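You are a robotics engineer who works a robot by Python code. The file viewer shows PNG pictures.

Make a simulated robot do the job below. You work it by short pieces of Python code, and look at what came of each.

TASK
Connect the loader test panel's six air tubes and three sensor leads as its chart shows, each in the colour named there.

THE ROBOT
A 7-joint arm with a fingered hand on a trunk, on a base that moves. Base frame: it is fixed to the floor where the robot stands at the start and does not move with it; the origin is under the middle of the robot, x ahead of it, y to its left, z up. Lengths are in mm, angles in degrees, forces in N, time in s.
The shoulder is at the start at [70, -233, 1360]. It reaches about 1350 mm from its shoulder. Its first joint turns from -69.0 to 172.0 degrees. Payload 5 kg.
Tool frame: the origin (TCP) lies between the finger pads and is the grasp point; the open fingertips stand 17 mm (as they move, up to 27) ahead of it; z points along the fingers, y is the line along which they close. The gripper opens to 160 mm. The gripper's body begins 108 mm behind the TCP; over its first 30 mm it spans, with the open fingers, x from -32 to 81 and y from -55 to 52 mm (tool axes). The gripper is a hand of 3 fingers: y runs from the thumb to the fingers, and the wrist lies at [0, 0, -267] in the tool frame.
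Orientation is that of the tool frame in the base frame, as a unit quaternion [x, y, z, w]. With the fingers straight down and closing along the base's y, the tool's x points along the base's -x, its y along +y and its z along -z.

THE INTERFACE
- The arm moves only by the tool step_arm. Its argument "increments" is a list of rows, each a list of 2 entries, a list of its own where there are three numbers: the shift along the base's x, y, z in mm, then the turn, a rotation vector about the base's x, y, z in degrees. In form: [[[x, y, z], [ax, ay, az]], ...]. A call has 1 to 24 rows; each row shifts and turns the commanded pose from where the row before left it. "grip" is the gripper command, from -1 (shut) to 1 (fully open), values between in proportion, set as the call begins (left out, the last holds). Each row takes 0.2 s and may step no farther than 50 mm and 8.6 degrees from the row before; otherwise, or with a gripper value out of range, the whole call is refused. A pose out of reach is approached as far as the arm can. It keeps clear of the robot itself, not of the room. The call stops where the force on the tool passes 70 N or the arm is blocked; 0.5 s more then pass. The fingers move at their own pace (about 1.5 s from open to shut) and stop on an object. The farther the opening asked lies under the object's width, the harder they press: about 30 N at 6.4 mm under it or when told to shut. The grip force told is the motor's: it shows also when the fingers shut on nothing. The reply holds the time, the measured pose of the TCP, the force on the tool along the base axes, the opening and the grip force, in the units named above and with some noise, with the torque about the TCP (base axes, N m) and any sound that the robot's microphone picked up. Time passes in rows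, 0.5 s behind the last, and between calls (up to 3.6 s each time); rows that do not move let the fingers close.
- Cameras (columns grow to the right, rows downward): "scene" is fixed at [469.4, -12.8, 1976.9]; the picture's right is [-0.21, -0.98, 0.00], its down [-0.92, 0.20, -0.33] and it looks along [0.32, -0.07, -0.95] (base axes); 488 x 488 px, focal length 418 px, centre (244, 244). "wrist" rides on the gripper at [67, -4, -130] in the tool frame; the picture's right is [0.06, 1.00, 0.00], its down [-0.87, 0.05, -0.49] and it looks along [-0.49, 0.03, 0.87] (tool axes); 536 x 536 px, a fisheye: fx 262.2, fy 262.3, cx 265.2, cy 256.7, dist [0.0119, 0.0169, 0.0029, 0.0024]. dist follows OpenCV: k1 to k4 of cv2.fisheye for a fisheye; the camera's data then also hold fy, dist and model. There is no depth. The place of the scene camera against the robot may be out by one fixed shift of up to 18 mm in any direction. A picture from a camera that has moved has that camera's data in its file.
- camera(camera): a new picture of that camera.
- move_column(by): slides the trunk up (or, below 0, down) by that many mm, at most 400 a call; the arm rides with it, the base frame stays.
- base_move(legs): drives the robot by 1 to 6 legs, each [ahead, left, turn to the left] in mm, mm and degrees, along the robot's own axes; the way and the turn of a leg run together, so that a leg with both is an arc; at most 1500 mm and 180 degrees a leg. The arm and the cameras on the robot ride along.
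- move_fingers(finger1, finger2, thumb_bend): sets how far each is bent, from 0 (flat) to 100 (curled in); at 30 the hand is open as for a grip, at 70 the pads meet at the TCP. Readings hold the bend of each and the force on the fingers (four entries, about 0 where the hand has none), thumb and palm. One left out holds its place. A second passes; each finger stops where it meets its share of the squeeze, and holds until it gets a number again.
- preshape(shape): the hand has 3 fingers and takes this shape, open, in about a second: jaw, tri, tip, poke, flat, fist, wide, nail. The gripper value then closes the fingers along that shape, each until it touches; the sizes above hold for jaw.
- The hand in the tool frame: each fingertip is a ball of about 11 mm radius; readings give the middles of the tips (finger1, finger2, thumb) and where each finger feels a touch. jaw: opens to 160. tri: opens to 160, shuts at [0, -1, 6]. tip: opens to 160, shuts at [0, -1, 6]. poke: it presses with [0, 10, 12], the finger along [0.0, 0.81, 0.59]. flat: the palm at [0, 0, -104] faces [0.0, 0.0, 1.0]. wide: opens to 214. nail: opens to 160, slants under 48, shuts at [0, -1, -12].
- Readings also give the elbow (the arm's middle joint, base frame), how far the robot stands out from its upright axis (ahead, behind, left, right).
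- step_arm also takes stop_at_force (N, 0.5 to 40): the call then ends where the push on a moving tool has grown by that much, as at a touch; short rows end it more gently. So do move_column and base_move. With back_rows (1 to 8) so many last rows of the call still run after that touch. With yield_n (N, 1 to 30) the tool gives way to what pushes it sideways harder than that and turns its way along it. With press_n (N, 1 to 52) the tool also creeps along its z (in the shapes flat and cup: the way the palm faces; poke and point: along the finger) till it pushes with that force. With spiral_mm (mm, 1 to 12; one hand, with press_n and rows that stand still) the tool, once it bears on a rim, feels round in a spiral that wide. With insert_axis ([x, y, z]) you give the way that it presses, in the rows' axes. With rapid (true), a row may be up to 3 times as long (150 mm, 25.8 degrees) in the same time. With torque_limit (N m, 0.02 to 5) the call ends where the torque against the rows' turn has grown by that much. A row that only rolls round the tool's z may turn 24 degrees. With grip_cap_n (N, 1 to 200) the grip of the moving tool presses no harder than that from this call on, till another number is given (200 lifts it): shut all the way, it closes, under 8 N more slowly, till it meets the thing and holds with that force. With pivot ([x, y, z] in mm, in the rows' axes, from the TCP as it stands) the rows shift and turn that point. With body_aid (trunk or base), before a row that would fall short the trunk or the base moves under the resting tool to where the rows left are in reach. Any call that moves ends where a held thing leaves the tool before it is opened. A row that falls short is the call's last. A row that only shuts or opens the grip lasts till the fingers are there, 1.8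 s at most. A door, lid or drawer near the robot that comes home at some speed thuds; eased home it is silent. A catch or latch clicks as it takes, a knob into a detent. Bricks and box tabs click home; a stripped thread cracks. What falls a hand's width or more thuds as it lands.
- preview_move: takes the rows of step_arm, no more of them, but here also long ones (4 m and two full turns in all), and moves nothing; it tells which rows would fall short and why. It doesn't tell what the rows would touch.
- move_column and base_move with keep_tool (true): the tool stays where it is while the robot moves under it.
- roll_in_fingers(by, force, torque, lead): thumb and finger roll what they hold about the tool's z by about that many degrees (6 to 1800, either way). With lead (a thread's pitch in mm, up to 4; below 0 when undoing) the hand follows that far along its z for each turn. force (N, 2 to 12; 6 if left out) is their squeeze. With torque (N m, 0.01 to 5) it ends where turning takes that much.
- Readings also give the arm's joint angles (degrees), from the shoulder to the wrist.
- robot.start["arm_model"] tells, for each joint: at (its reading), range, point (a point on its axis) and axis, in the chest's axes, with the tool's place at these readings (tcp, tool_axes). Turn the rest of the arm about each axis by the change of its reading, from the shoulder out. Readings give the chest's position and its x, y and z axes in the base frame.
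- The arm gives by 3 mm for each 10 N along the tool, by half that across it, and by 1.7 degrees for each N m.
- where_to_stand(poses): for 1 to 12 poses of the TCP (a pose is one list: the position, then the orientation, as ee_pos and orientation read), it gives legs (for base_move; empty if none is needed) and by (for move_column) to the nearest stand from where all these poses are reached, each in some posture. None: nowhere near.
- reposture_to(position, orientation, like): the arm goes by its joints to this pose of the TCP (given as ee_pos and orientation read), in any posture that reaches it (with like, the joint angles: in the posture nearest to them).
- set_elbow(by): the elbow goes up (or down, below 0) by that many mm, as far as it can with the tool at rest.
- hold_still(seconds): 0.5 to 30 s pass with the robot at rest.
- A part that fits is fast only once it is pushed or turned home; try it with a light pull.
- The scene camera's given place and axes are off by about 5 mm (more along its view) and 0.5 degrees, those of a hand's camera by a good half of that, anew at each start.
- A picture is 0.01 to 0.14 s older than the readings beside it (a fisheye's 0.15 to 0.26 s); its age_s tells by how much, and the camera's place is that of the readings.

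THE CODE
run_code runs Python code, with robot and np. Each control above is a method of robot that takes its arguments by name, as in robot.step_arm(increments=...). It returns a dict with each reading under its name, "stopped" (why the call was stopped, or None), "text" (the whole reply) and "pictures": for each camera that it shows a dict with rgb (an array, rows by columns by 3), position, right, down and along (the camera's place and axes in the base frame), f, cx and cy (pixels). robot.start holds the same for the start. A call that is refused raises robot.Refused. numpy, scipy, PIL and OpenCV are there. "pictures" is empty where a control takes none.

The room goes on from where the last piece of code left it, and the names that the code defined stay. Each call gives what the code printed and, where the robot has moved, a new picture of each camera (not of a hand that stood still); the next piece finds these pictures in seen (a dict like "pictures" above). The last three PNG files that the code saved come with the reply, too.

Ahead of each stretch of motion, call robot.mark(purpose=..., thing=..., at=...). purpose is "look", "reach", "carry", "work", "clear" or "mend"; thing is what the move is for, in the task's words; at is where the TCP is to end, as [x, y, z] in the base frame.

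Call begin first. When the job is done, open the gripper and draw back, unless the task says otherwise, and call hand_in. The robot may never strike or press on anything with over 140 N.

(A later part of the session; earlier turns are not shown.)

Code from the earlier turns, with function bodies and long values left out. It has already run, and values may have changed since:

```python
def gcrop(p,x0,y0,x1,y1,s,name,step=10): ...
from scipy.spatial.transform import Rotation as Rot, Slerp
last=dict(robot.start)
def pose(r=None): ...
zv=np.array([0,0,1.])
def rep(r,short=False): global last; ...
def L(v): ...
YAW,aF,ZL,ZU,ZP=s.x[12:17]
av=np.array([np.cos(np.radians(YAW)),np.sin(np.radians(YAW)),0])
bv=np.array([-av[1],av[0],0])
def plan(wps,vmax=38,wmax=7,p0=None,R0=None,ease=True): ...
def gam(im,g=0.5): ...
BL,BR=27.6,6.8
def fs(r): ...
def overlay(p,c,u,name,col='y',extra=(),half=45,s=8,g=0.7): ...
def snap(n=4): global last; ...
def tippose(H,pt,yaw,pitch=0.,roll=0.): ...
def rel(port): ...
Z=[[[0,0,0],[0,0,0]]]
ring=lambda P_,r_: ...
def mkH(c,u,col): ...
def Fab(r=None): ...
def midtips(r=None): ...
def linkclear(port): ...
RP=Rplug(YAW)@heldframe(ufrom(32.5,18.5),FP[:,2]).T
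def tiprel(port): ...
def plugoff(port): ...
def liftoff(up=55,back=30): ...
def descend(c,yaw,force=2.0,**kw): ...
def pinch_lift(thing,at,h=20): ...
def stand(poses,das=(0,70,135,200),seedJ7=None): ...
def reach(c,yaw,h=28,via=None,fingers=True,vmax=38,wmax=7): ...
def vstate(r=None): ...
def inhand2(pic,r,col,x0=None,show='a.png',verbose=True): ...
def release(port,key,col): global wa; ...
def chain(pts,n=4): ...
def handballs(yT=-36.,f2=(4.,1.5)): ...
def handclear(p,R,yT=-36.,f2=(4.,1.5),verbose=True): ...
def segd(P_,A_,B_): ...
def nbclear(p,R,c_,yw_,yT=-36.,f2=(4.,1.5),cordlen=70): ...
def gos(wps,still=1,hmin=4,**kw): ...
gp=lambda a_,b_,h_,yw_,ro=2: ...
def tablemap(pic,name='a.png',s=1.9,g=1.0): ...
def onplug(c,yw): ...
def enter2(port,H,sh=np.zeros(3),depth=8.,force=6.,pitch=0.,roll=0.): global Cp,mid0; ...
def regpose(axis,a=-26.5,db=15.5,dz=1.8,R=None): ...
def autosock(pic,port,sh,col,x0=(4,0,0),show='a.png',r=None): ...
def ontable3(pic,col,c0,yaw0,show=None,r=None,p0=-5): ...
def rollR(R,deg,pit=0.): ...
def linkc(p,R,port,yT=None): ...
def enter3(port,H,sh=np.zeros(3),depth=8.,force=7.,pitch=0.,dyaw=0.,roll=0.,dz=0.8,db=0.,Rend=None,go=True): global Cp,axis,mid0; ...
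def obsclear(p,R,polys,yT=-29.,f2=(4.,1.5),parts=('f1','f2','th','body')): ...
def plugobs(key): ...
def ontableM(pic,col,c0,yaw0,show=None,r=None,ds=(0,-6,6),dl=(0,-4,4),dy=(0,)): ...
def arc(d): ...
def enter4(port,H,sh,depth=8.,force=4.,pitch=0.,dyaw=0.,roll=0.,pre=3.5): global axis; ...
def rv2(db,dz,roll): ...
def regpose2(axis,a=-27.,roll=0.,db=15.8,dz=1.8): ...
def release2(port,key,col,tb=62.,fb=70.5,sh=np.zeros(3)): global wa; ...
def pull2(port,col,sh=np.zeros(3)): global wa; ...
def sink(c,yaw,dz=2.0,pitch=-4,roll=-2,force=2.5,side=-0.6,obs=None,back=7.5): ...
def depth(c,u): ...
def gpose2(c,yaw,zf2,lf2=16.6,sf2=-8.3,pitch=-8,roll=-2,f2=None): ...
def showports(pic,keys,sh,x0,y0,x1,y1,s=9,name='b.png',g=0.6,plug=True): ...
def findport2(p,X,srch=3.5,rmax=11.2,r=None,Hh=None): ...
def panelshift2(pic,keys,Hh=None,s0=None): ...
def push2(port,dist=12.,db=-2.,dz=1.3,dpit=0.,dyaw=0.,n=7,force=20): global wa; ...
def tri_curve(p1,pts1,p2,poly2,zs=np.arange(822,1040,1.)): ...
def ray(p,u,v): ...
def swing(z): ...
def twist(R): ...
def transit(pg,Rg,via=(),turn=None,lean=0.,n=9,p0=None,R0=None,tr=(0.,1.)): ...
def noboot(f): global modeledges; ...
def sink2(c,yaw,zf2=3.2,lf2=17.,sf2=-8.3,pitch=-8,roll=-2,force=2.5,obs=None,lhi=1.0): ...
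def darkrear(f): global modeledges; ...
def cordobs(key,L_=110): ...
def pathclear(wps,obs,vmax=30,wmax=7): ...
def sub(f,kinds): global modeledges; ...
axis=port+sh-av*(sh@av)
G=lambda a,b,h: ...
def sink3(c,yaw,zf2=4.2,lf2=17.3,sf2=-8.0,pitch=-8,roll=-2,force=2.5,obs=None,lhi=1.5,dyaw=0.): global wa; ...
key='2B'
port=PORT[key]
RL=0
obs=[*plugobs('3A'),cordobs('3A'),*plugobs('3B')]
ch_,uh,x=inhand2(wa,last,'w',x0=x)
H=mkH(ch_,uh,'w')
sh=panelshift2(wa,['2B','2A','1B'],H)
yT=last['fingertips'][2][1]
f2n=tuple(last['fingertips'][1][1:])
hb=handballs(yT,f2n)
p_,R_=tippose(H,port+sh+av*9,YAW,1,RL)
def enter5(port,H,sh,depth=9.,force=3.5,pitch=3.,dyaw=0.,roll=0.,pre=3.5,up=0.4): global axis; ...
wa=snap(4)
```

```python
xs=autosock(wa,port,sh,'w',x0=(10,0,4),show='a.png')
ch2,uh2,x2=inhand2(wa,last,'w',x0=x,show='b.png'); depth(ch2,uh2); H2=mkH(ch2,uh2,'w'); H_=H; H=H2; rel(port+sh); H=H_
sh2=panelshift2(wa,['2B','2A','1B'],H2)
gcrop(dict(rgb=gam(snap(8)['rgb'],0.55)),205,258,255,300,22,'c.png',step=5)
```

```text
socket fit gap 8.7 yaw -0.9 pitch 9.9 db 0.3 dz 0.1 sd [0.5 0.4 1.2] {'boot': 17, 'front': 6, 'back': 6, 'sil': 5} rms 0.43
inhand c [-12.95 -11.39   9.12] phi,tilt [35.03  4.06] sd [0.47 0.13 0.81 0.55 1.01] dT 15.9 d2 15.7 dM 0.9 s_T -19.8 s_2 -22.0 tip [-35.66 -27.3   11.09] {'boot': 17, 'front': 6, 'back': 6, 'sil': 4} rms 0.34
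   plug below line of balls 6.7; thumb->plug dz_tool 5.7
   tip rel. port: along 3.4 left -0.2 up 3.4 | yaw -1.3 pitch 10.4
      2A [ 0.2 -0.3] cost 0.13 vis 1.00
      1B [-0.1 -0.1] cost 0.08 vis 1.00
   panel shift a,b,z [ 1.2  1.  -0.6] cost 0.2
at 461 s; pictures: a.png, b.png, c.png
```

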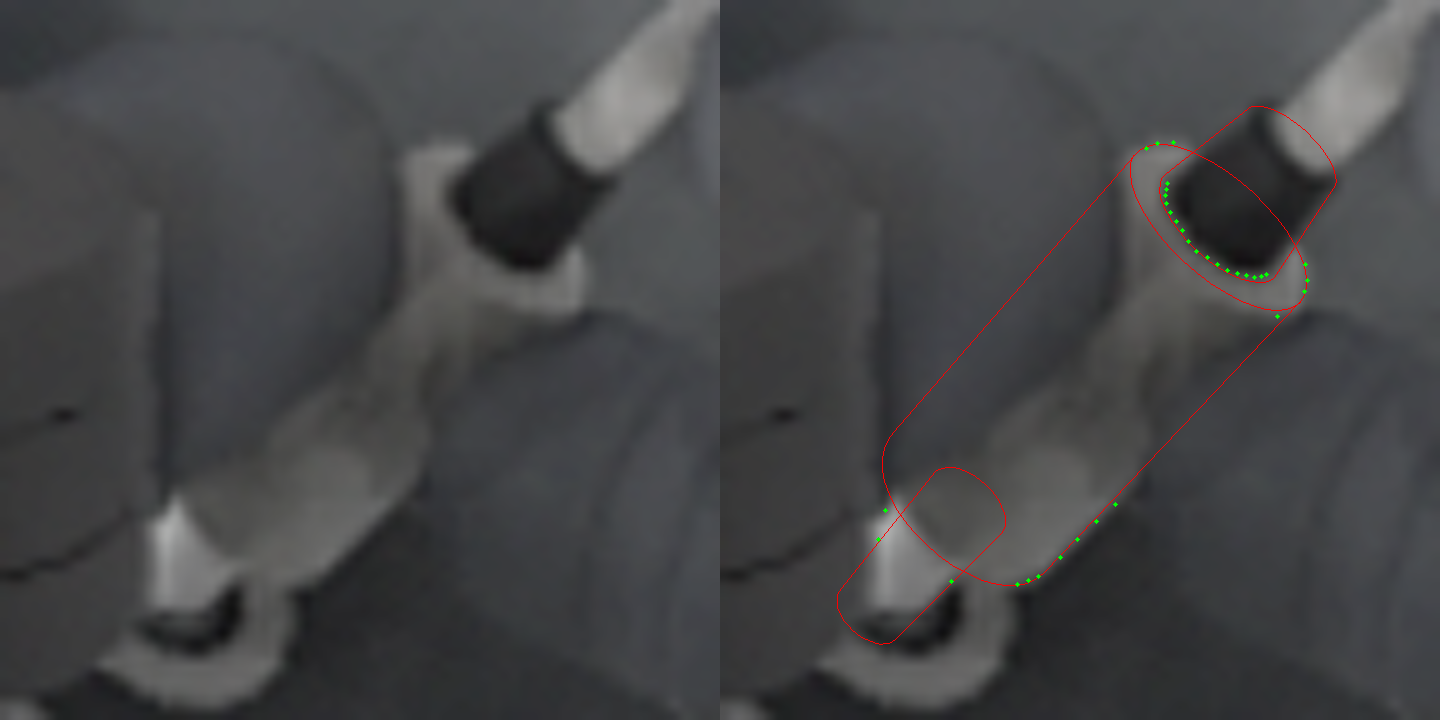

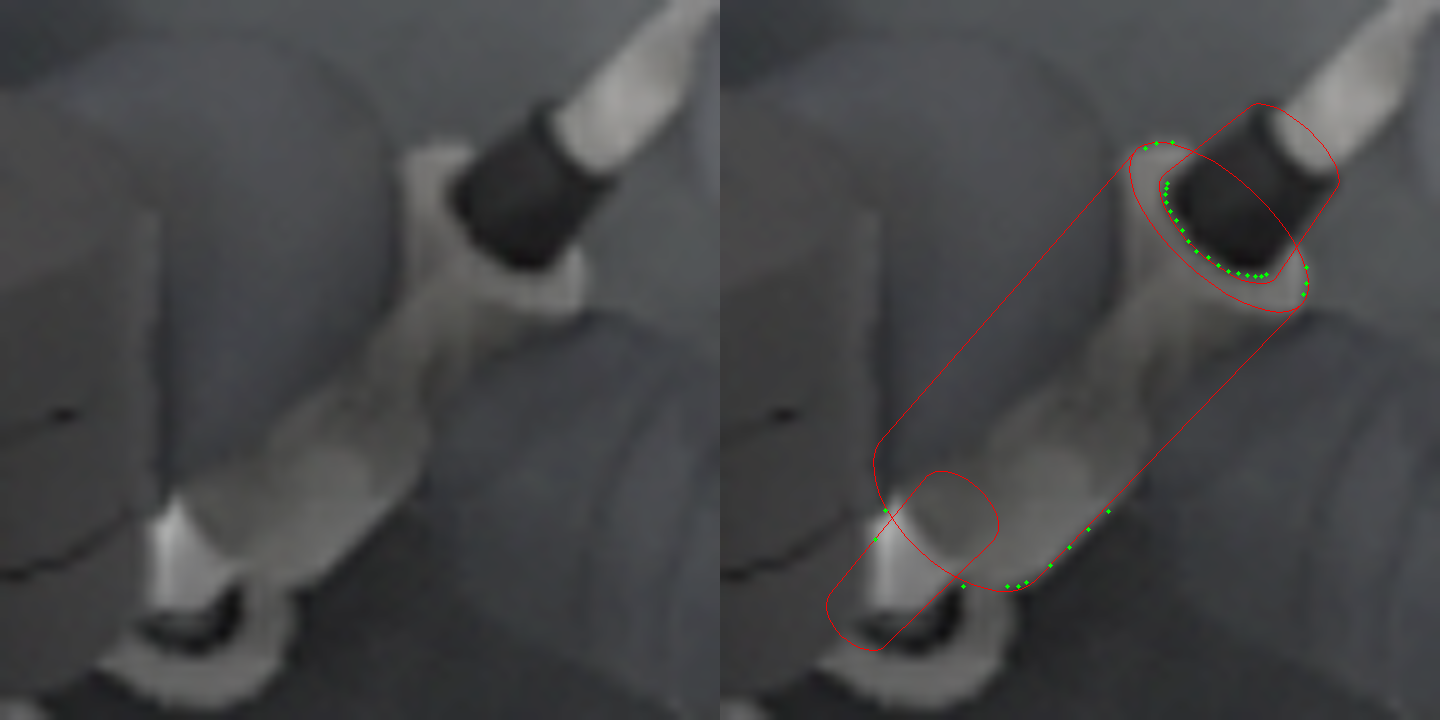

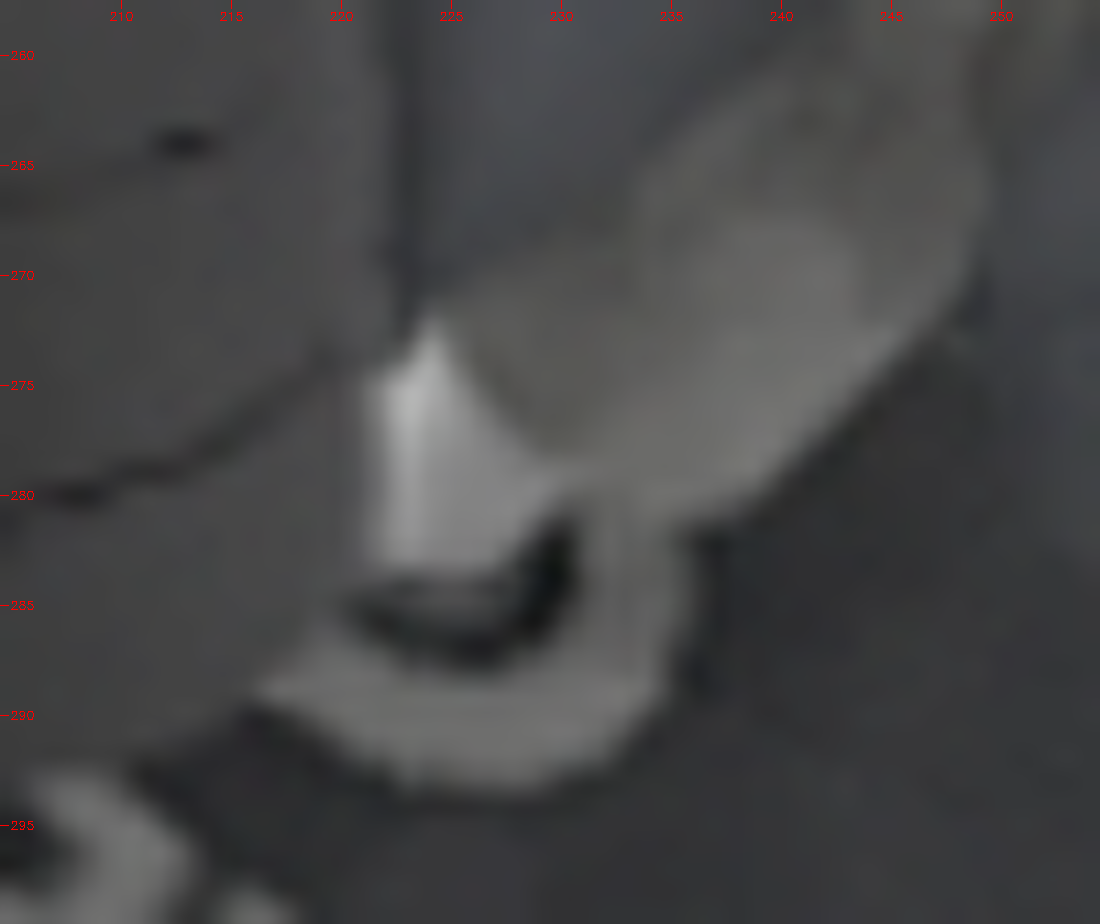

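```python
r=rep(robot.step_arm(increments=[[L(zv*1.7),[0,0,0]],[L(zv*1.7+av*0.3),[0,0,0]],[L(zv*1.3+av*1.0),[0,0,0]],[L(av*1.6),[0,0,0]],[L(av*1.6),[0,0,0]],[L(av*1.2),[0,0,0]]]+Z,stop_at_force=3.5)); fs(r); vstate(); Fab()
wa=snap(4); tiprel(port+sh); print('link',linkclear(port))
xs=autosock(wa,port,sh,'w',x0=(5,0,2),show='a.png')
```

```text
ee_pos [937.6, -58.6, 880.4] | contact_force [-3.1, 0.2, -0.3] | moment [0.02, 0.03, 0.01] | opening 26.2 | grip_force 7.4 | joint angles [46.4, 2.5, -25.8, 48.7, -29.4, -82.5, -66.6] | elbow [401.6, -176.9, 1177.9] | STOP stopped in row 7: the force on the tool changed by as much as was asked; the commanded pose now lies on the row's line, as far along as the tool got
     ['touch: [-, [-9.4, -0.9, 9.2], [-3.8, -13.0, 7.2]]', "joints allow a turn about the tool's z of: [350.0, -200.0]", "stopped in row 7: the force on the tool changed by as much as was asked; the commanded pose now lies on the row's line, as far along as the tool got"]
   tips [[15.0, 17.1, -8.8], [-14.6, 4.3, 1.0], [0.1, -20.3, 3.0]] [71.0, 73.0, 65.0] ff [0.1, 7.9, 0.0, 0.1, 6.9, 0.0] dist 28.7
   dist 28.7  f2 touch offset [ 5.2 -5.2  8.2] 11.0  thumb offset [-3.9  7.3  4.2]
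   F mean a,b,z [-3.1 -0.3 -0.3] now [-3.1 -0.3 -0.3]
    f2 [-29.3  15.4   5.7] th [-28.3 -13.1   9.4] touch-f2 [-28.9   6.7  -1.1] touch-th [-27.8  -5.8   3.7]
link 11.059090651782387
   socket fit gap 3.3 yaw -1.9 pitch 11.8 db 0.5 dz 0.2 sd [0.8 0.6 1.9] {'boot': 15, 'front': 7, 'back': 3, 'sil': 6} rms 0.57
at 464 s; pictures: scene, wrist, a.png
```

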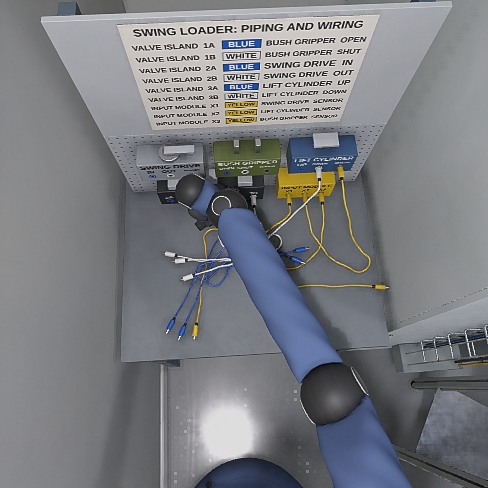

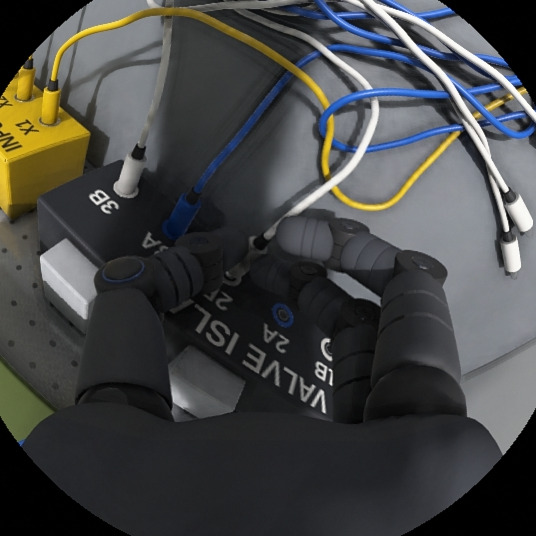

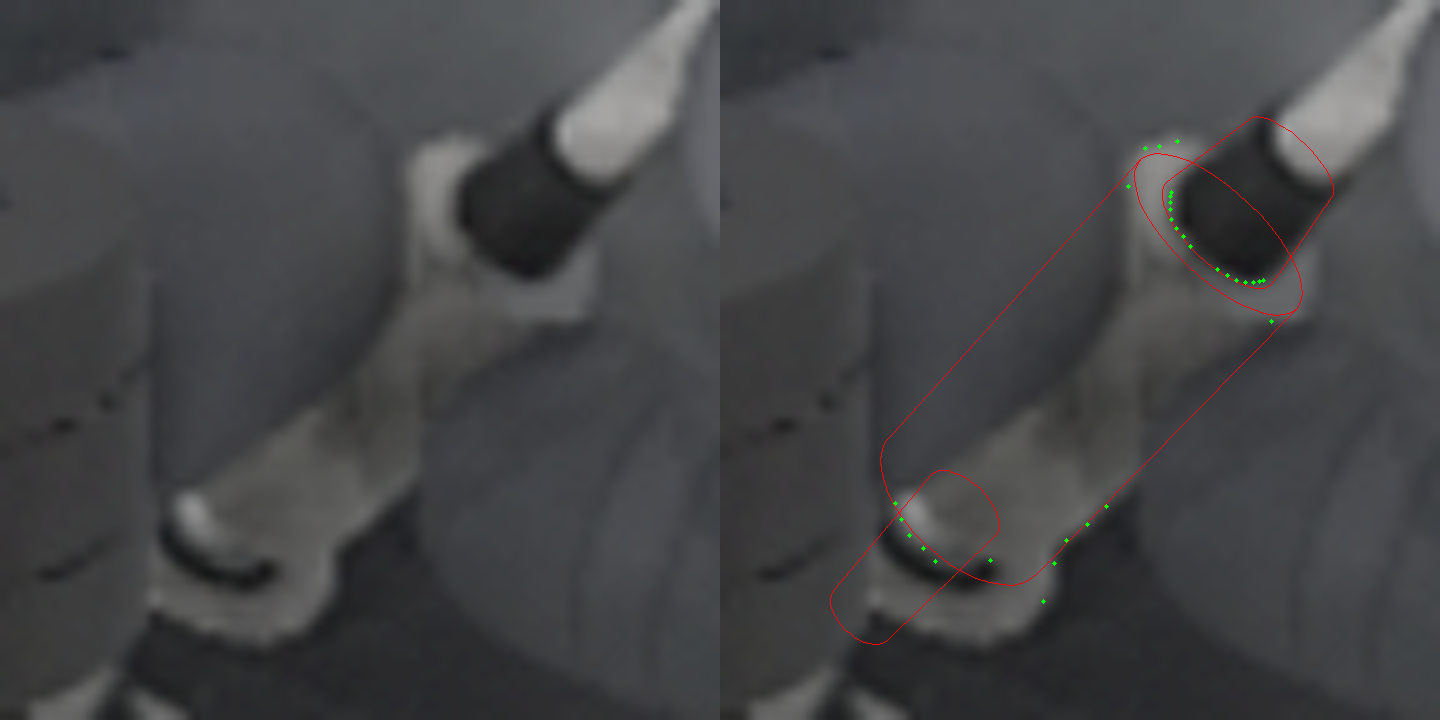

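```python
xs=sub(autosock,('boot','back'))(wa,port,sh,'w',x0=(7,0,3),show='a.png')
p,R=pose(); print('now open',obsclear(p,R,obs,-32.,(7.5,3.5)),linkc(p,R,port,-32))
```

```text
socket fit gap 6.3 yaw -1.7 pitch 3.6 db 0.0 dz -0.0 sd [0.9 0.7 2. ] {'boot': 15, 'front': 0, 'back': 3, 'sil': 0} rms 0.15
now open [8.3, 12.4, 18.1, 55.7, 59.0] 7.237388504587141
at 464 s; pictures: a.png
```

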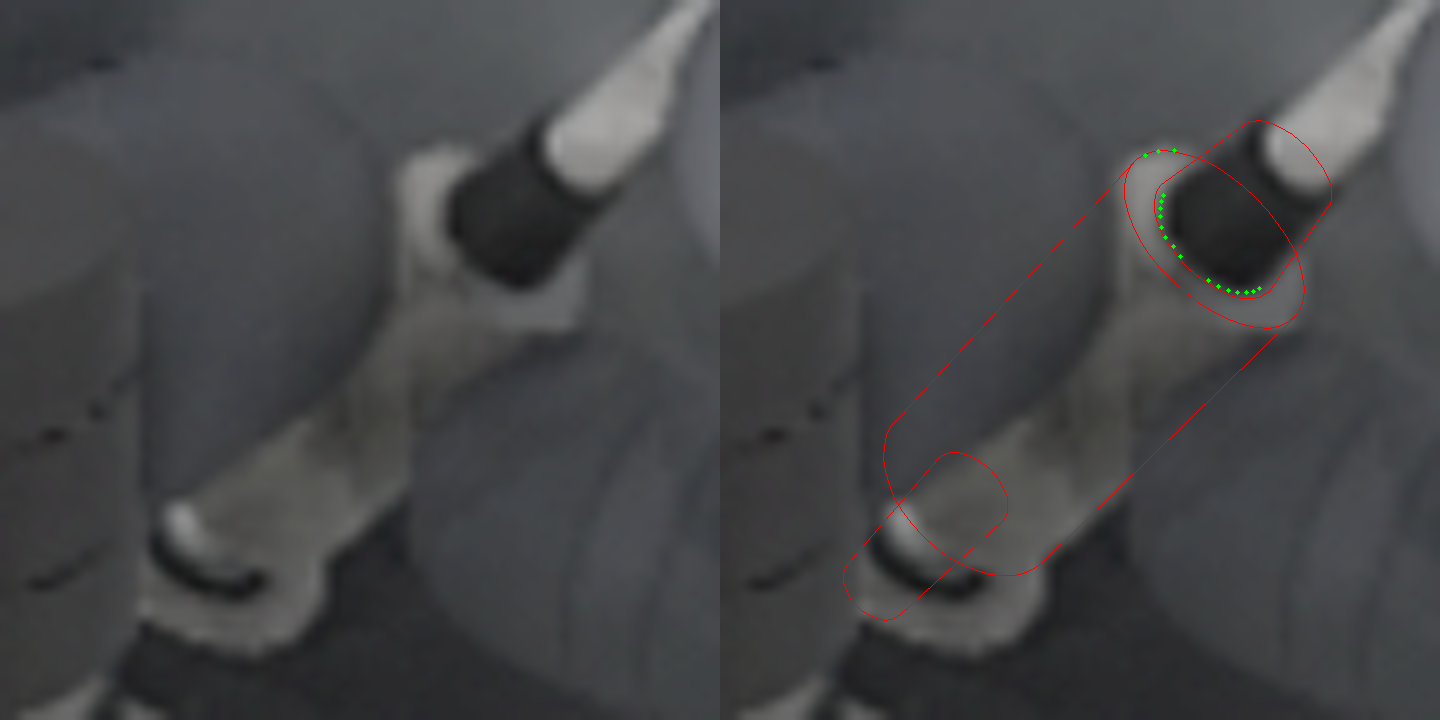

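```python
def regrip(port,sh,col,RL=0.,a=-29.,obs=(),pit=2.,tb=60,fb=72):
    global wa,xs,axis
    axis=port+sh-av*(sh@av)
    def rp(ax):
        R=rollR(RP,RL,pit); return ax+av*a+rv2(15.8,1.8,RL)-R@np.array([-15,-3.3,-4.5]),R
    pg,Rg=rp(axis-rv2(0.8,-0.8,RL))
    robot.mark(purpose='work',thing='firm grip on the plug in '+key,at=L(pg))
    r=rep(robot.move_fingers(thumb_bend=tb,finger2=fb)); fs(r); Fab(r)
    wa=snap(3); xs=sub(autosock,('boot','back'))(wa,port,sh,col,x0=(5.5,0,3),show='a.png')
    if not(1<xs[0]<9.5 and abs(xs[1])<9 and abs(xs[2])<12): print('CHECK'); return False
    yT=last['fingertips'][2][1]; f2n=tuple(last['fingertips'][1][1:]); p,R=pose()
    pm=p+(pg-p)*0.4+rv2(0.5,0,RL); Rm=Slerp([0,1],Rot.from_matrix([R,Rg]))(0.5).as_matrix()
    rows,X,Q=plan([(pm,Rm),(pg,Rg)],vmax=3.5,wmax=2.5,ease=False)
    oc=np.min([obsclear(x_,q.as_matrix(),obs,yT,f2n) for x_,q in zip(X,Q)],0) if len(obs) else [99]
    print('   move',np.round([(pg-p)@av,(pg-p)@bv,(pg-p)[2]],1),'obs',oc,'link %.1f'%linkc(pg,Rg,port,yT))
    if min(oc)<-1: print('CLEARANCE'); return False
    r=rep(robot.step_arm(increments=rows+Z,stop_at_force=4)); fs(r); tiprel(axis)
    if r['stopped']: return False
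    r=rep(robot.move_fingers(thumb_bend=62,finger2=77)); fs(r); Fab(r); tiprel(axis)
    if min(r['finger forces'][1],r['finger forces'][4])<2: print('NO PINCH'); return False
    r=rep(robot.move_fingers(thumb_bend=65,finger2=80)); fs(r); Fab(r); vstate(); tiprel(axis)
    if min(r['finger forces'][1],r['finger forces'][4])<8: print('WEAK'); return False
    robot.mark(purpose='work',thing='plug home into '+key,at=L(pose()[0]+av*8+rv2(-5,4,RL)))
    r=rep(robot.step_arm(increments=[[L((rv2(-6.5,4.8,RL)+av*3)/3),[0,0,0]]]*3+Z*2)); fs(r); Fab(r); vstate()
    wa=snap(3); tiprel(axis); plugoff(axis); print('   link',linkclear(port)); xs=sub(autosock,('boot','back'))(wa,port,sh,col,x0=(5.5,0,3),show='b.png')
    return True
ok=regrip(port,sh,'w',RL,a=-29,obs=obs)
```

```text
ee_pos [937.7, -58.4, 879.6] | contact_force [-0.2, 0.1, 0.1] | moment [-0.02, 0.01, 0.02] | opening 37.6 | grip_force 0.0 | joint angles [46.5, 2.5, -25.9, 48.7, -29.4, -82.5, -66.6] | elbow [401.6, -176.9, 1177.9]  
     ['mean force: [-0.75, 0.17, -0.14]']
   tips [[15.0, 17.1, -8.8], [-15.2, 6.9, 4.4], [0.2, -31.8, 4.8]] [71.0, 72.0, 60.0] ff [0.1, 0.0, 0.1, 0.0, 0.0, 0.1] dist 41.7
   F mean a,b,z [-0.8  0.1 -0.1] now [-0.2  0.1  0.1]
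   socket fit gap 7.8 yaw -0.0 pitch 2.5 db 0.1 dz -0.0 sd [0.6 0.6 1.3] {'boot': 17, 'front': 0, 'back': 6, 'sil': 0} rms 0.11
   move [ -3.3   4.  -12.1] obs [ 8.7 12.9 18.1 56.1 59.4] link 15.0
ee_pos [934.0, -53.8, 869.0] | contact_force [0.2, -0.8, 0.9] | moment [-0.01, -0.02, 0.04] | opening 37.3 | grip_force 0.1 | joint angles [43.7, 5.6, -32.6, 54.7, -26.5, -78.2, -64.3] | elbow [380.7, -206.3, 1158.8]  
     ["joints allow a turn about the tool's z of: [210.0, -210.0]"]
   tips [[15.2, 16.0, -10.5], [-15.2, 6.9, 4.4], [0.2, -31.8, 4.8]] [72.0, 72.0, 60.0] ff [0.1, 0.0, 0.0, 0.1, 0.3, 0.0] dist 41.7
    f2 [-32.3  20.9  -7.6] th [-25.1 -18.9   2.5]
ee_pos [934.6, -53.3, 869.4] | contact_force [1.8, -1.0, 0.4] | moment [0.0, 0.05, 0.0] | opening 34.8 | grip_force 10.5 | joint angles [43.7, 5.6, -32.6, 54.6, -26.5, -78.2, -64.3] | elbow [380.7, -206.3, 1158.8]  
     ['mean force: [0.55, -0.89, 0.47]', 'touch: [-, [-9.4, -9.0, 4.1], [-5.3, -20.8, 3.9]]']
   tips [[15.2, 16.0, -10.5], [-14.4, -3.8, -5.4], [0.0, -28.9, 3.6]] [72.0, 77.0, 61.0] ff [0.1, 10.8, 0.0, 0.0, 10.3, 0.0] dist 30.3
   F mean a,b,z [ 0.7 -0.8  0.5] now [ 1.9 -0.7  0.4]
    f2 [-30.5  14.2   5.4] th [-26.3 -15.7   3.1] touch-f2 [-28.6   5.5  -2.5] touch-th [-26.   -6.2   1. ]
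ee_pos [935.3, -54.2, 868.6] | contact_force [-1.2, -1.4, 0.3] | moment [0.02, -0.06, -0.12] | opening 36.1 | grip_force 12.9 | joint angles [43.7, 5.6, -32.6, 54.6, -26.4, -78.2, -64.3] | elbow [381.4, -207.5, 1158.6]  
     ['mean force: [-0.85, -1.2, 0.43]', 'touch: [-, [-9.4, -8.7, 5.3], [-5.2, -21.7, 5.1]]']
   tips [[15.2, 16.0, -10.5], [-14.4, -3.8, -5.4], [-0.4, -28.8, 7.9]] [72.0, 77.0, 64.0] ff [0.1, 12.6, 0.0, 0.0, 13.4, 0.0] dist 31.6
   F mean a,b,z [-0.7 -1.3  0.4] now [-1.  -1.6  0.3]
   dist 31.6  f2 touch offset [ 5.  -4.9 10.7] 12.8  thumb offset [-4.8  7.1 -2.8]
    f2 [-29.7  13.4   4.6] th [-23.8 -17.   -1.7] touch-f2 [-27.5   4.7  -4.5] touch-th [-24.5  -8.1  -0.6]
ee_pos [936.1, -57.5, 870.7] | contact_force [-4.5, 4.4, -2.9] | moment [-0.01, 0.06, 0.02] | opening 33.7 | grip_force 12.7 | joint angles [43.7, 5.8, -32.0, 54.8, -27.1, -78.3, -64.5] | elbow [381.4, -209.3, 1158.9]  
     ['mean force: [-3.67, 3.31, -3.5]', 'touch: [-, [-9.8, -8.0, 1.8], [-5.2, -20.2, 4.5]]', "joints allow a turn about the tool's z of: [220.0, -210.0]"]
   tips [[15.2, 16.0, -10.5], [-14.4, -3.8, -5.4], [-0.1, -27.5, 7.2]] [72.0, 77.0, 65.0] ff [0.0, 15.8, 0.0, 0.0, 9.4, 0.0] dist 30.4
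   F mean a,b,z [-4.1  2.7 -3.5] now [-5.1  3.7 -2.9]
   dist 30.4  f2 touch offset [ 4.6 -4.2  7.2] 9.5  thumb offset [-5.1  7.3 -2.7]
    f2 [-27.8  11.9   6.4] th [-22.8 -17.5   0.3] touch-f2 [-26.8   4.6   0.4] touch-th [-23.4  -8.2   1.2]
   touch mid rel. axis [-25.1  -1.8   0.8]
   link 14.298340108252463
   socket fit gap 4.2 yaw 3.3 pitch -2.0 db -0.0 dz -0.0 sd [1.7 0.7 2.3] {'boot': 17, 'front': 0, 'back': 1, 'sil': 0} rms 0.10
at 469 s; pictures: scene, wrist, a.png, b.png
```

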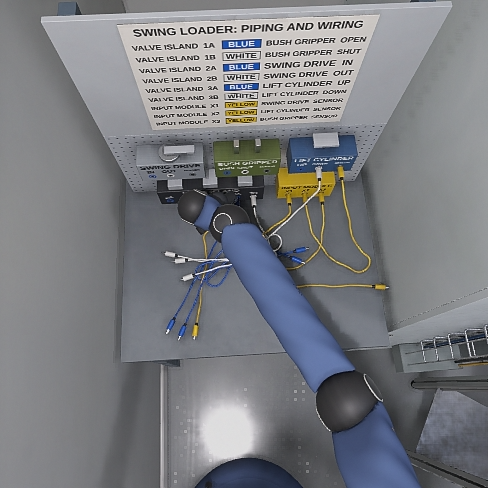

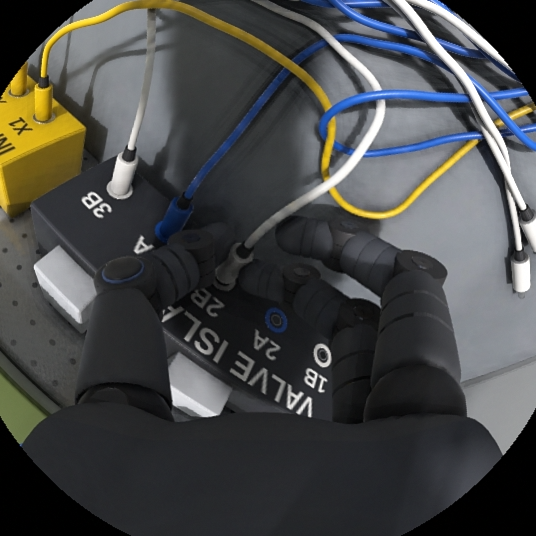

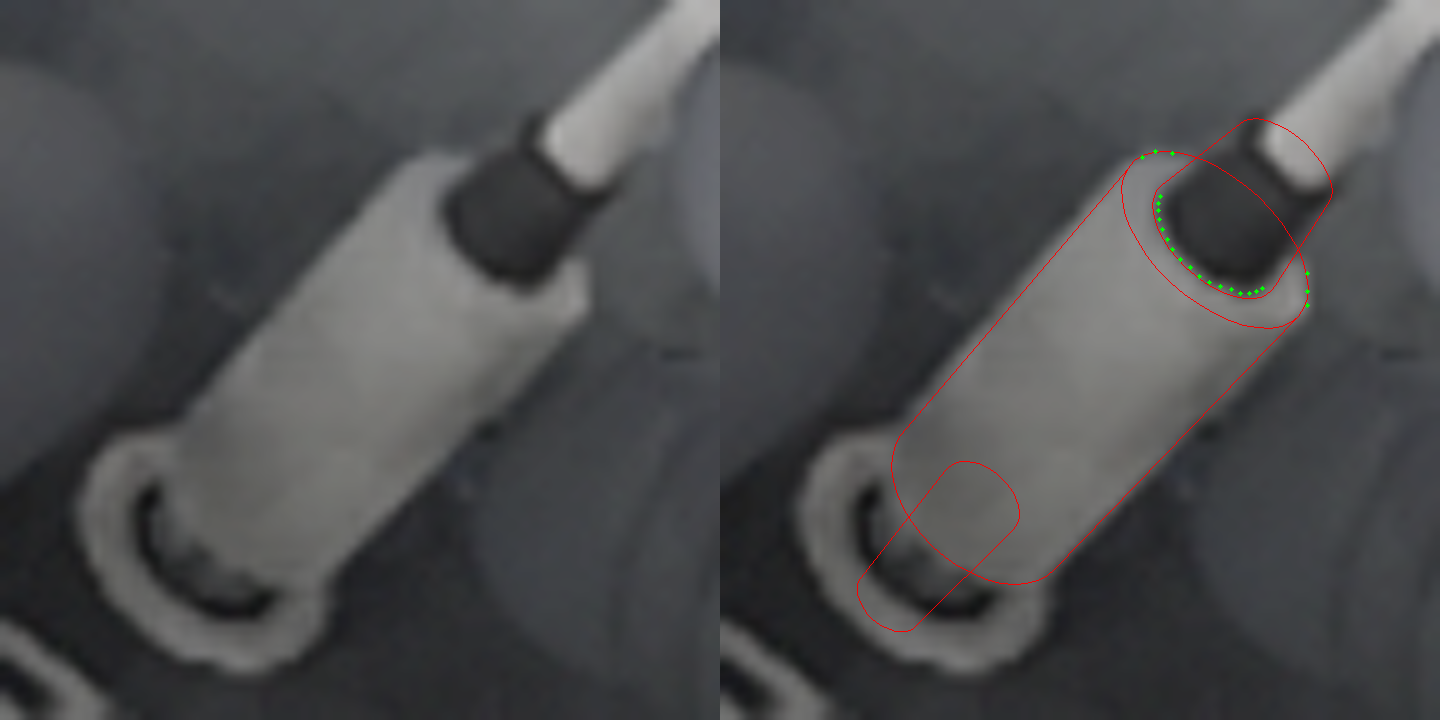

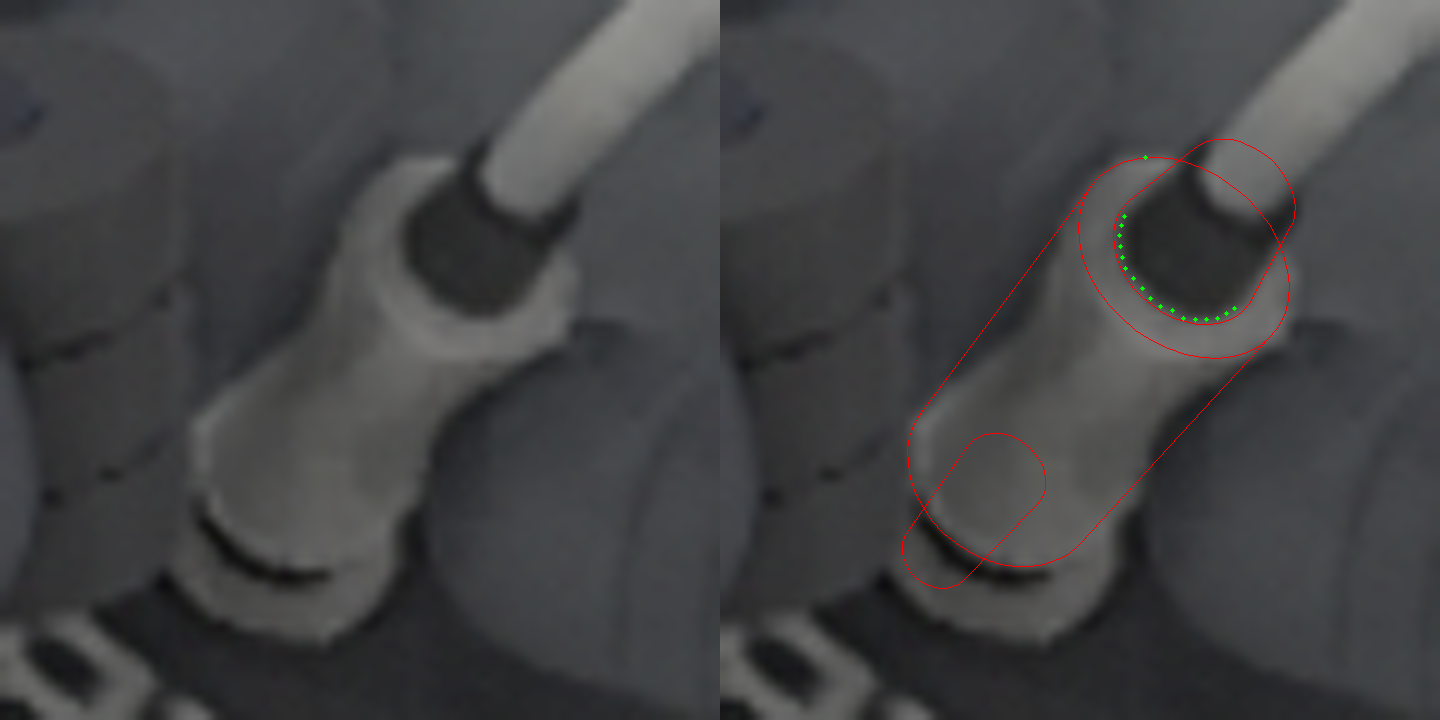

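```python
F=Fab()
ok=push2(port+sh,11.5+F[0]/2.6,-1.2+F[1]/1.5,0.5+F[2]/1.5,dpit=0,force=20); print(ok)
overlay(wa,port+sh-av*(BL/2),av,'a.png','w',extra=[ring(port+sh,9.6)],half=40,s=9,g=0.55)
```

```text
F mean a,b,z [-4.1  2.7 -3.5] now [-5.1  3.7 -2.9]
ee_pos [944.7, -59.2, 869.5] | contact_force [-11.5, 4.0, -2.2] | moment [-0.02, -0.03, -0.05] | opening 31.7 | grip_force 13.8 | joint angles [45.0, 5.5, -32.7, 52.2, -26.5, -76.9, -64.8] | elbow [389.1, -202.6, 1167.2]  
     ['mean force: [-12.06, 3.69, -2.21]', 'touch: [-, [-9.7, -7.8, -1.1], [-4.6, -18.2, 3.0]]', "joints allow a turn about the tool's z of: [220.0, -210.0]"]
   tips [[15.2, 16.0, -10.5], [-14.8, -0.7, -6.6], [0.4, -25.9, 7.7]] [72.0, 77.0, 66.0] ff [0.0, 16.7, 0.1, 0.1, 11.7, 0.0] dist 32.7
   F mean a,b,z [-12.5   1.9  -2.2] now [-12.    2.3  -2.2]
   dist 32.7  f2 touch offset [ 5.1 -7.1  5.5] 10.3  thumb offset [-5.   7.7 -4.7]
    f2 [-20.5  12.8   3.7] th [-15.  -18.6  -3.5] touch-f2 [-19.1   3.2   0.1] touch-th [-16.5  -8.7  -1. ]
   link 6.0
False
at 471 s; pictures: scene, wrist, a.png
```

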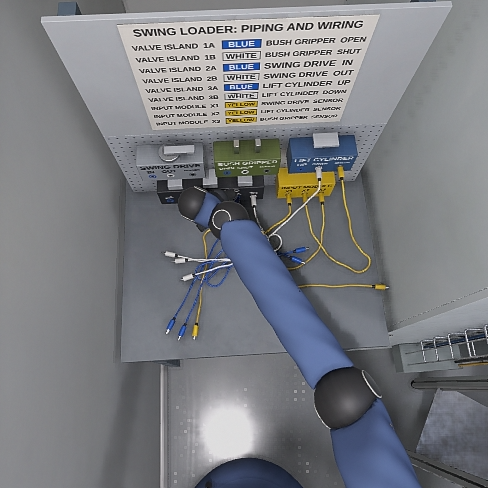

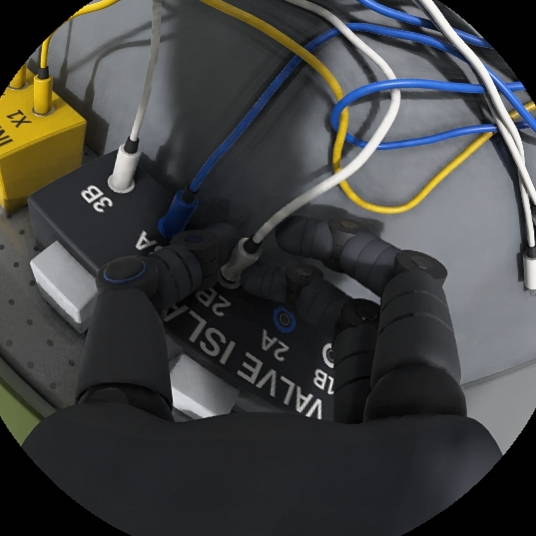

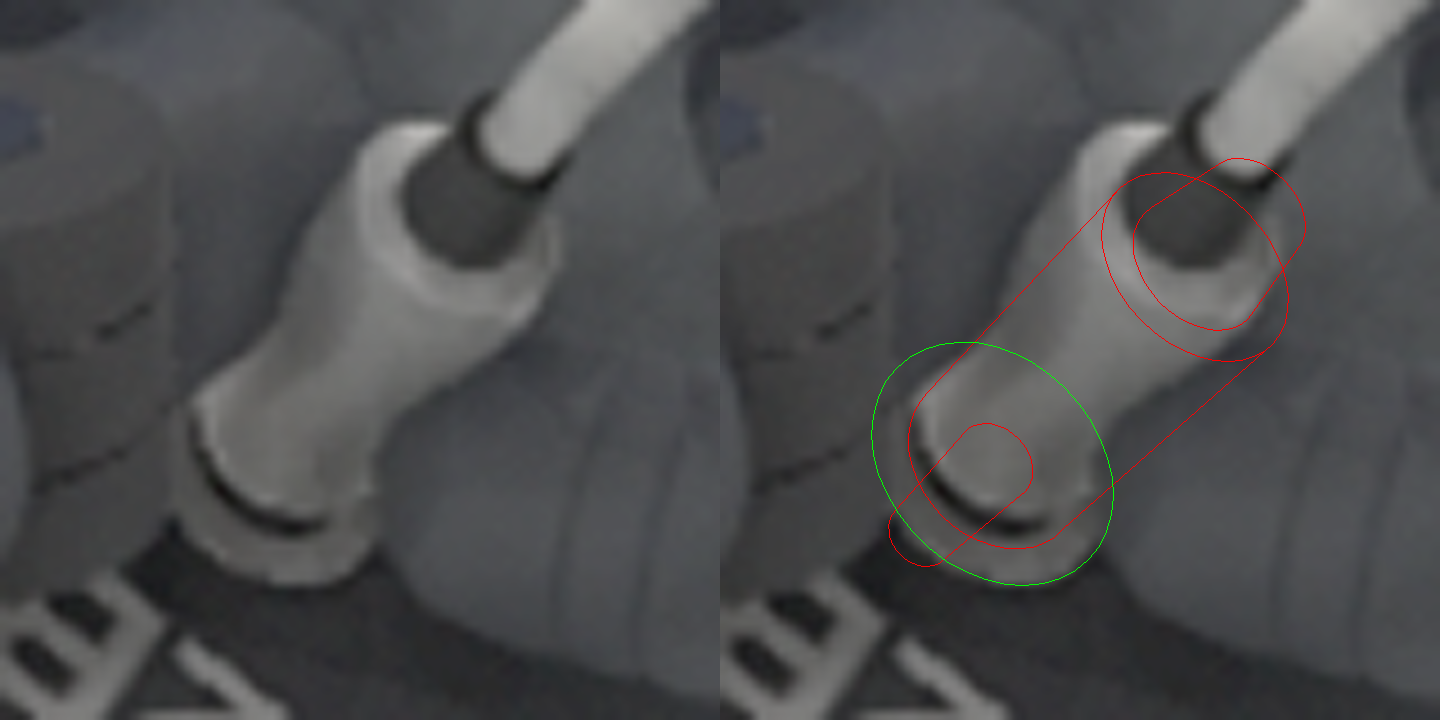

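```python
robot.mark(purpose='mend',thing='firmer grip on the white plug in 2B',at=L(pose()[0]-av*8+bv*3))
r=rep(robot.step_arm(increments=[[L((-av*5+bv*2.5-zv*0.5)/2),[0,0,0]]]*2)); fs(r); Fab()
r=rep(robot.move_fingers(thumb_bend=60,finger2=73)); fs(r); Fab(r)
wa=snap(3); xs=sub(autosock,('boot','back'))(wa,port,sh,'w',x0=(4,0,1),show='a.png'); tiprel(axis)
R=rollR(RP,RL,2); pg=axis+av*(-27.)+rv2(15.0,3.0,RL)-R@np.array([-15,-3.3,-4.5]); p=pose()[0]; print(np.round([(pg-p)@av,(pg-p)@bv,(pg-p)[2]],1))
```

```text
ee_pos [944.5, -58.4, 868.7] | contact_force [-1.0, 0.0, -3.7] | moment [-0.01, 0.04, -0.03] | opening 32.5 | grip_force 12.9 | joint angles [44.7, 5.5, -32.7, 52.8, -26.5, -77.2, -64.6] | elbow [388.3, -204.9, 1164.8]  
     ['touch: [-, [-9.8, -8.1, -1.1], [-5.6, -19.6, 2.0]]', "joints allow a turn about the tool's z of: [220.0, -210.0]"]
   tips [[15.2, 16.0, -10.5], [-15.0, -1.6, -6.8], [0.4, -25.8, 6.9]] [72.0, 77.0, 65.0] ff [0.0, 14.9, 0.0, 0.1, 11.5, 0.1] dist 31.8
   F mean a,b,z [-1.  -0.1 -3.7] now [-1.  -0.1 -3.7]
ee_pos [941.7, -59.9, 870.5] | contact_force [-2.0, 0.4, 0.7] | moment [0.0, -0.02, -0.12] | opening 40.1 | grip_force 1.0 | joint angles [44.7, 5.5, -32.6, 52.9, -26.5, -77.4, -64.5] | elbow [388.3, -204.9, 1164.8]  
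     ['mean force: [-2.47, 0.94, -0.36]', 'touch: [-, -, [-6.7, -37.7, 22.8]]']
   tips [[14.7, 16.0, -9.6], [-15.4, 4.4, -1.6], [0.0, -32.6, 9.7]] [72.0, 74.0, 65.0] ff [0.0, 0.2, 0.1, 0.0, 2.0, 0.1] dist 41.6
   F mean a,b,z [-2.6  0.6 -0.4] now [-2.   0.1  0.7]
   socket fit gap 5.9 yaw 2.1 pitch 3.3 db -0.0 dz -0.0 sd [1.1 0.7 1.8] {'boot': 17, 'front': 0, 'back': 3, 'sil': 0} rms 0.17
    f2 [-23.   17.3  -0.5] th [-13.  -23.1  -0.9] touch-th [ -0.5 -25.7  -9.9]
[-6.5  3.5 -1.8]
at 473 s; pictures: scene, wrist, a.png
```

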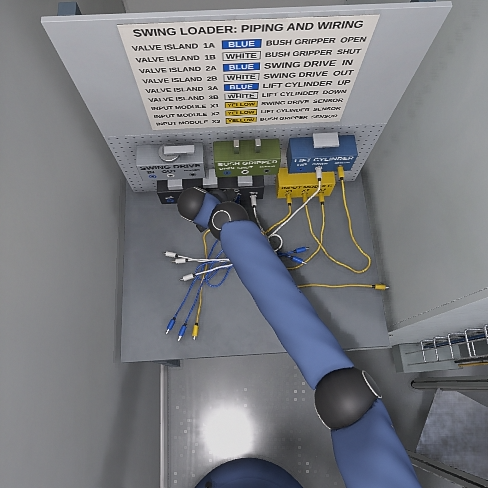

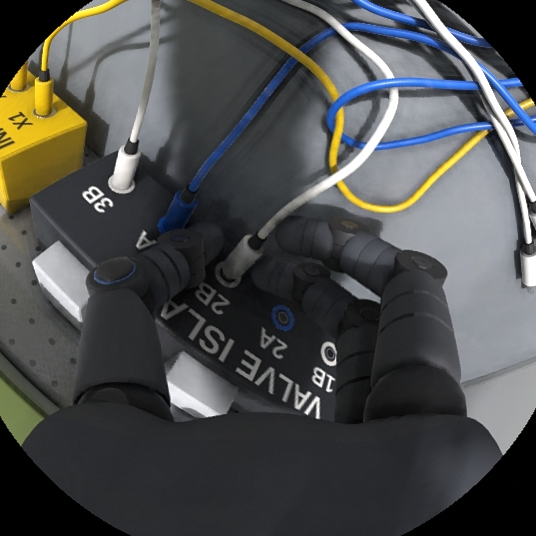

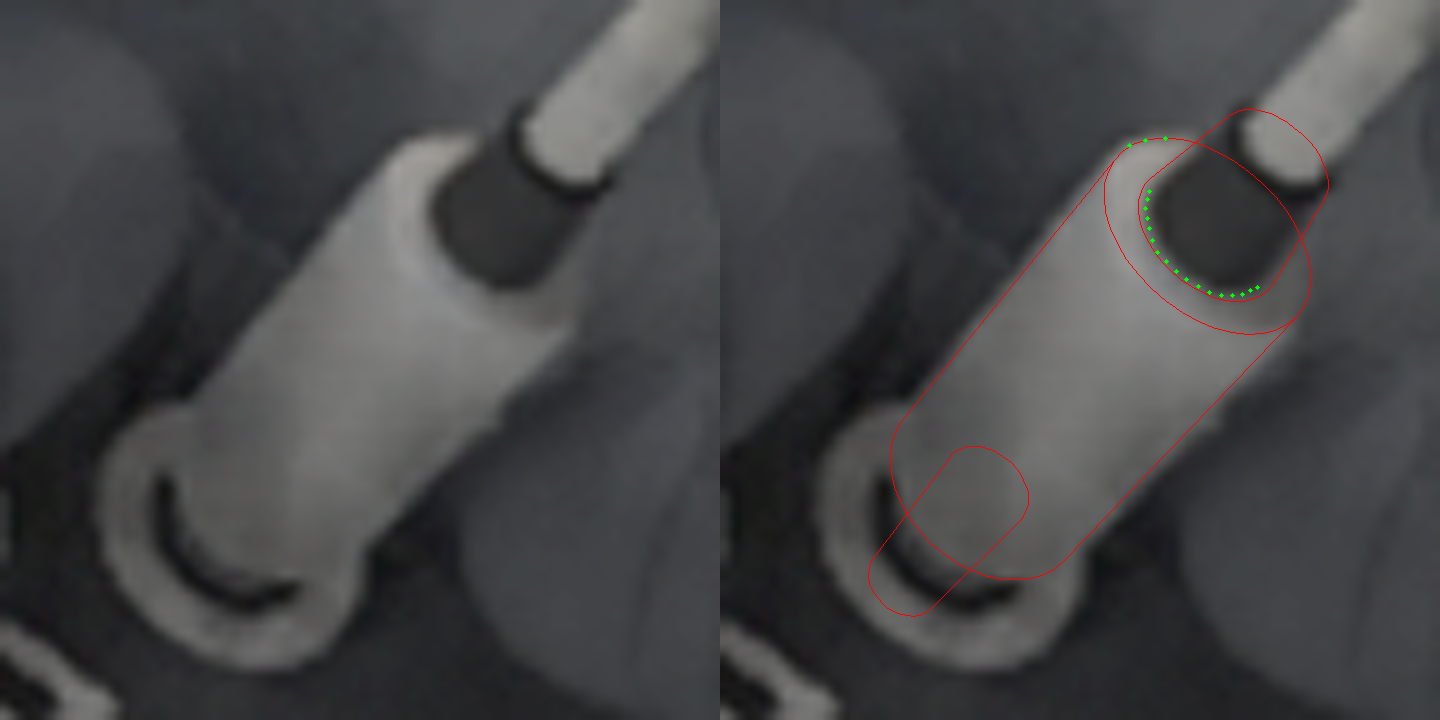

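```python
pg=axis+av*(-29.)+rv2(15.3,3.2,RL)-R@np.array([-15,-3.3,-4.5])
rows,X,Q=plan([(pg,R)],vmax=3.5,wmax=2.5,ease=False)
r=rep(robot.step_arm(increments=rows+Z,stop_at_force=5)); fs(r); tiprel(axis)
r=rep(robot.move_fingers(thumb_bend=63,finger2=77)); fs(r); Fab(r); vstate(); tiprel(axis)
wa=snap(2); xs=sub(autosock,('boot','back'))(wa,port,sh,'w',x0=(5,0,2),show='a.png')
```

```text
ee_pos [934.9, -53.7, 869.3] | contact_force [-0.6, -0.7, -0.4] | moment [0.01, -0.01, -0.03] | opening 38.5 | grip_force 0.1 | joint angles [43.8, 5.6, -32.6, 54.5, -26.7, -78.1, -64.1] | elbow [385.0, -205.1, 1159.8]  
     ["joints allow a turn about the tool's z of: [210.0, -210.0]"]
   tips [[14.7, 16.0, -9.6], [-15.1, 3.8, 0.4], [0.5, -32.8, 5.2]] [72.0, 73.0, 60.0] ff [0.0, 0.0, 0.0, 0.0, 0.1, 0.1] dist 40.1
    f2 [-31.3  19.3  -2.5] th [-23.9 -19.7   2.9]
ee_pos [936.5, -53.6, 867.6] | contact_force [2.1, -2.0, 0.8] | moment [0.0, 0.03, -0.04] | opening 33.5 | grip_force 14.0 | joint angles [43.9, 5.6, -32.6, 54.4, -26.7, -78.1, -64.1] | elbow [382.3, -205.8, 1158.6]  
     ['mean force: [0.85, -0.97, 0.49]', 'touch: [-, [-10.1, -6.1, 1.4], [-4.6, -20.3, 4.0]]']
   tips [[15.0, 16.6, -8.3], [-15.9, -2.5, -5.2], [-0.3, -26.4, 6.5]] [71.0, 76.0, 63.0] ff [0.0, 13.7, 0.1, 0.0, 15.1, 0.1] dist 30.8
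   F mean a,b,z [ 1.  -0.8  0.5] now [ 2.4 -1.7  0.8]
   dist 30.8  f2 touch offset [ 5.8 -3.6  6.6] 9.5  thumb offset [-4.3  6.1 -2.5]
    f2 [-27.9  16.1   3.2] th [-24.4 -14.1  -2.2] touch-f2 [-28.5   8.7  -2.7] touch-th [-24.9  -6.3  -1.2]
   socket fit gap 4.6 yaw -2.6 pitch 3.9 db -0.0 dz -0.0 sd [1.  0.7 1.6] {'boot': 17, 'front': 0, 'back': 5, 'sil': 0} rms 0.22
at 475 s; pictures: scene, wrist, a.png
```

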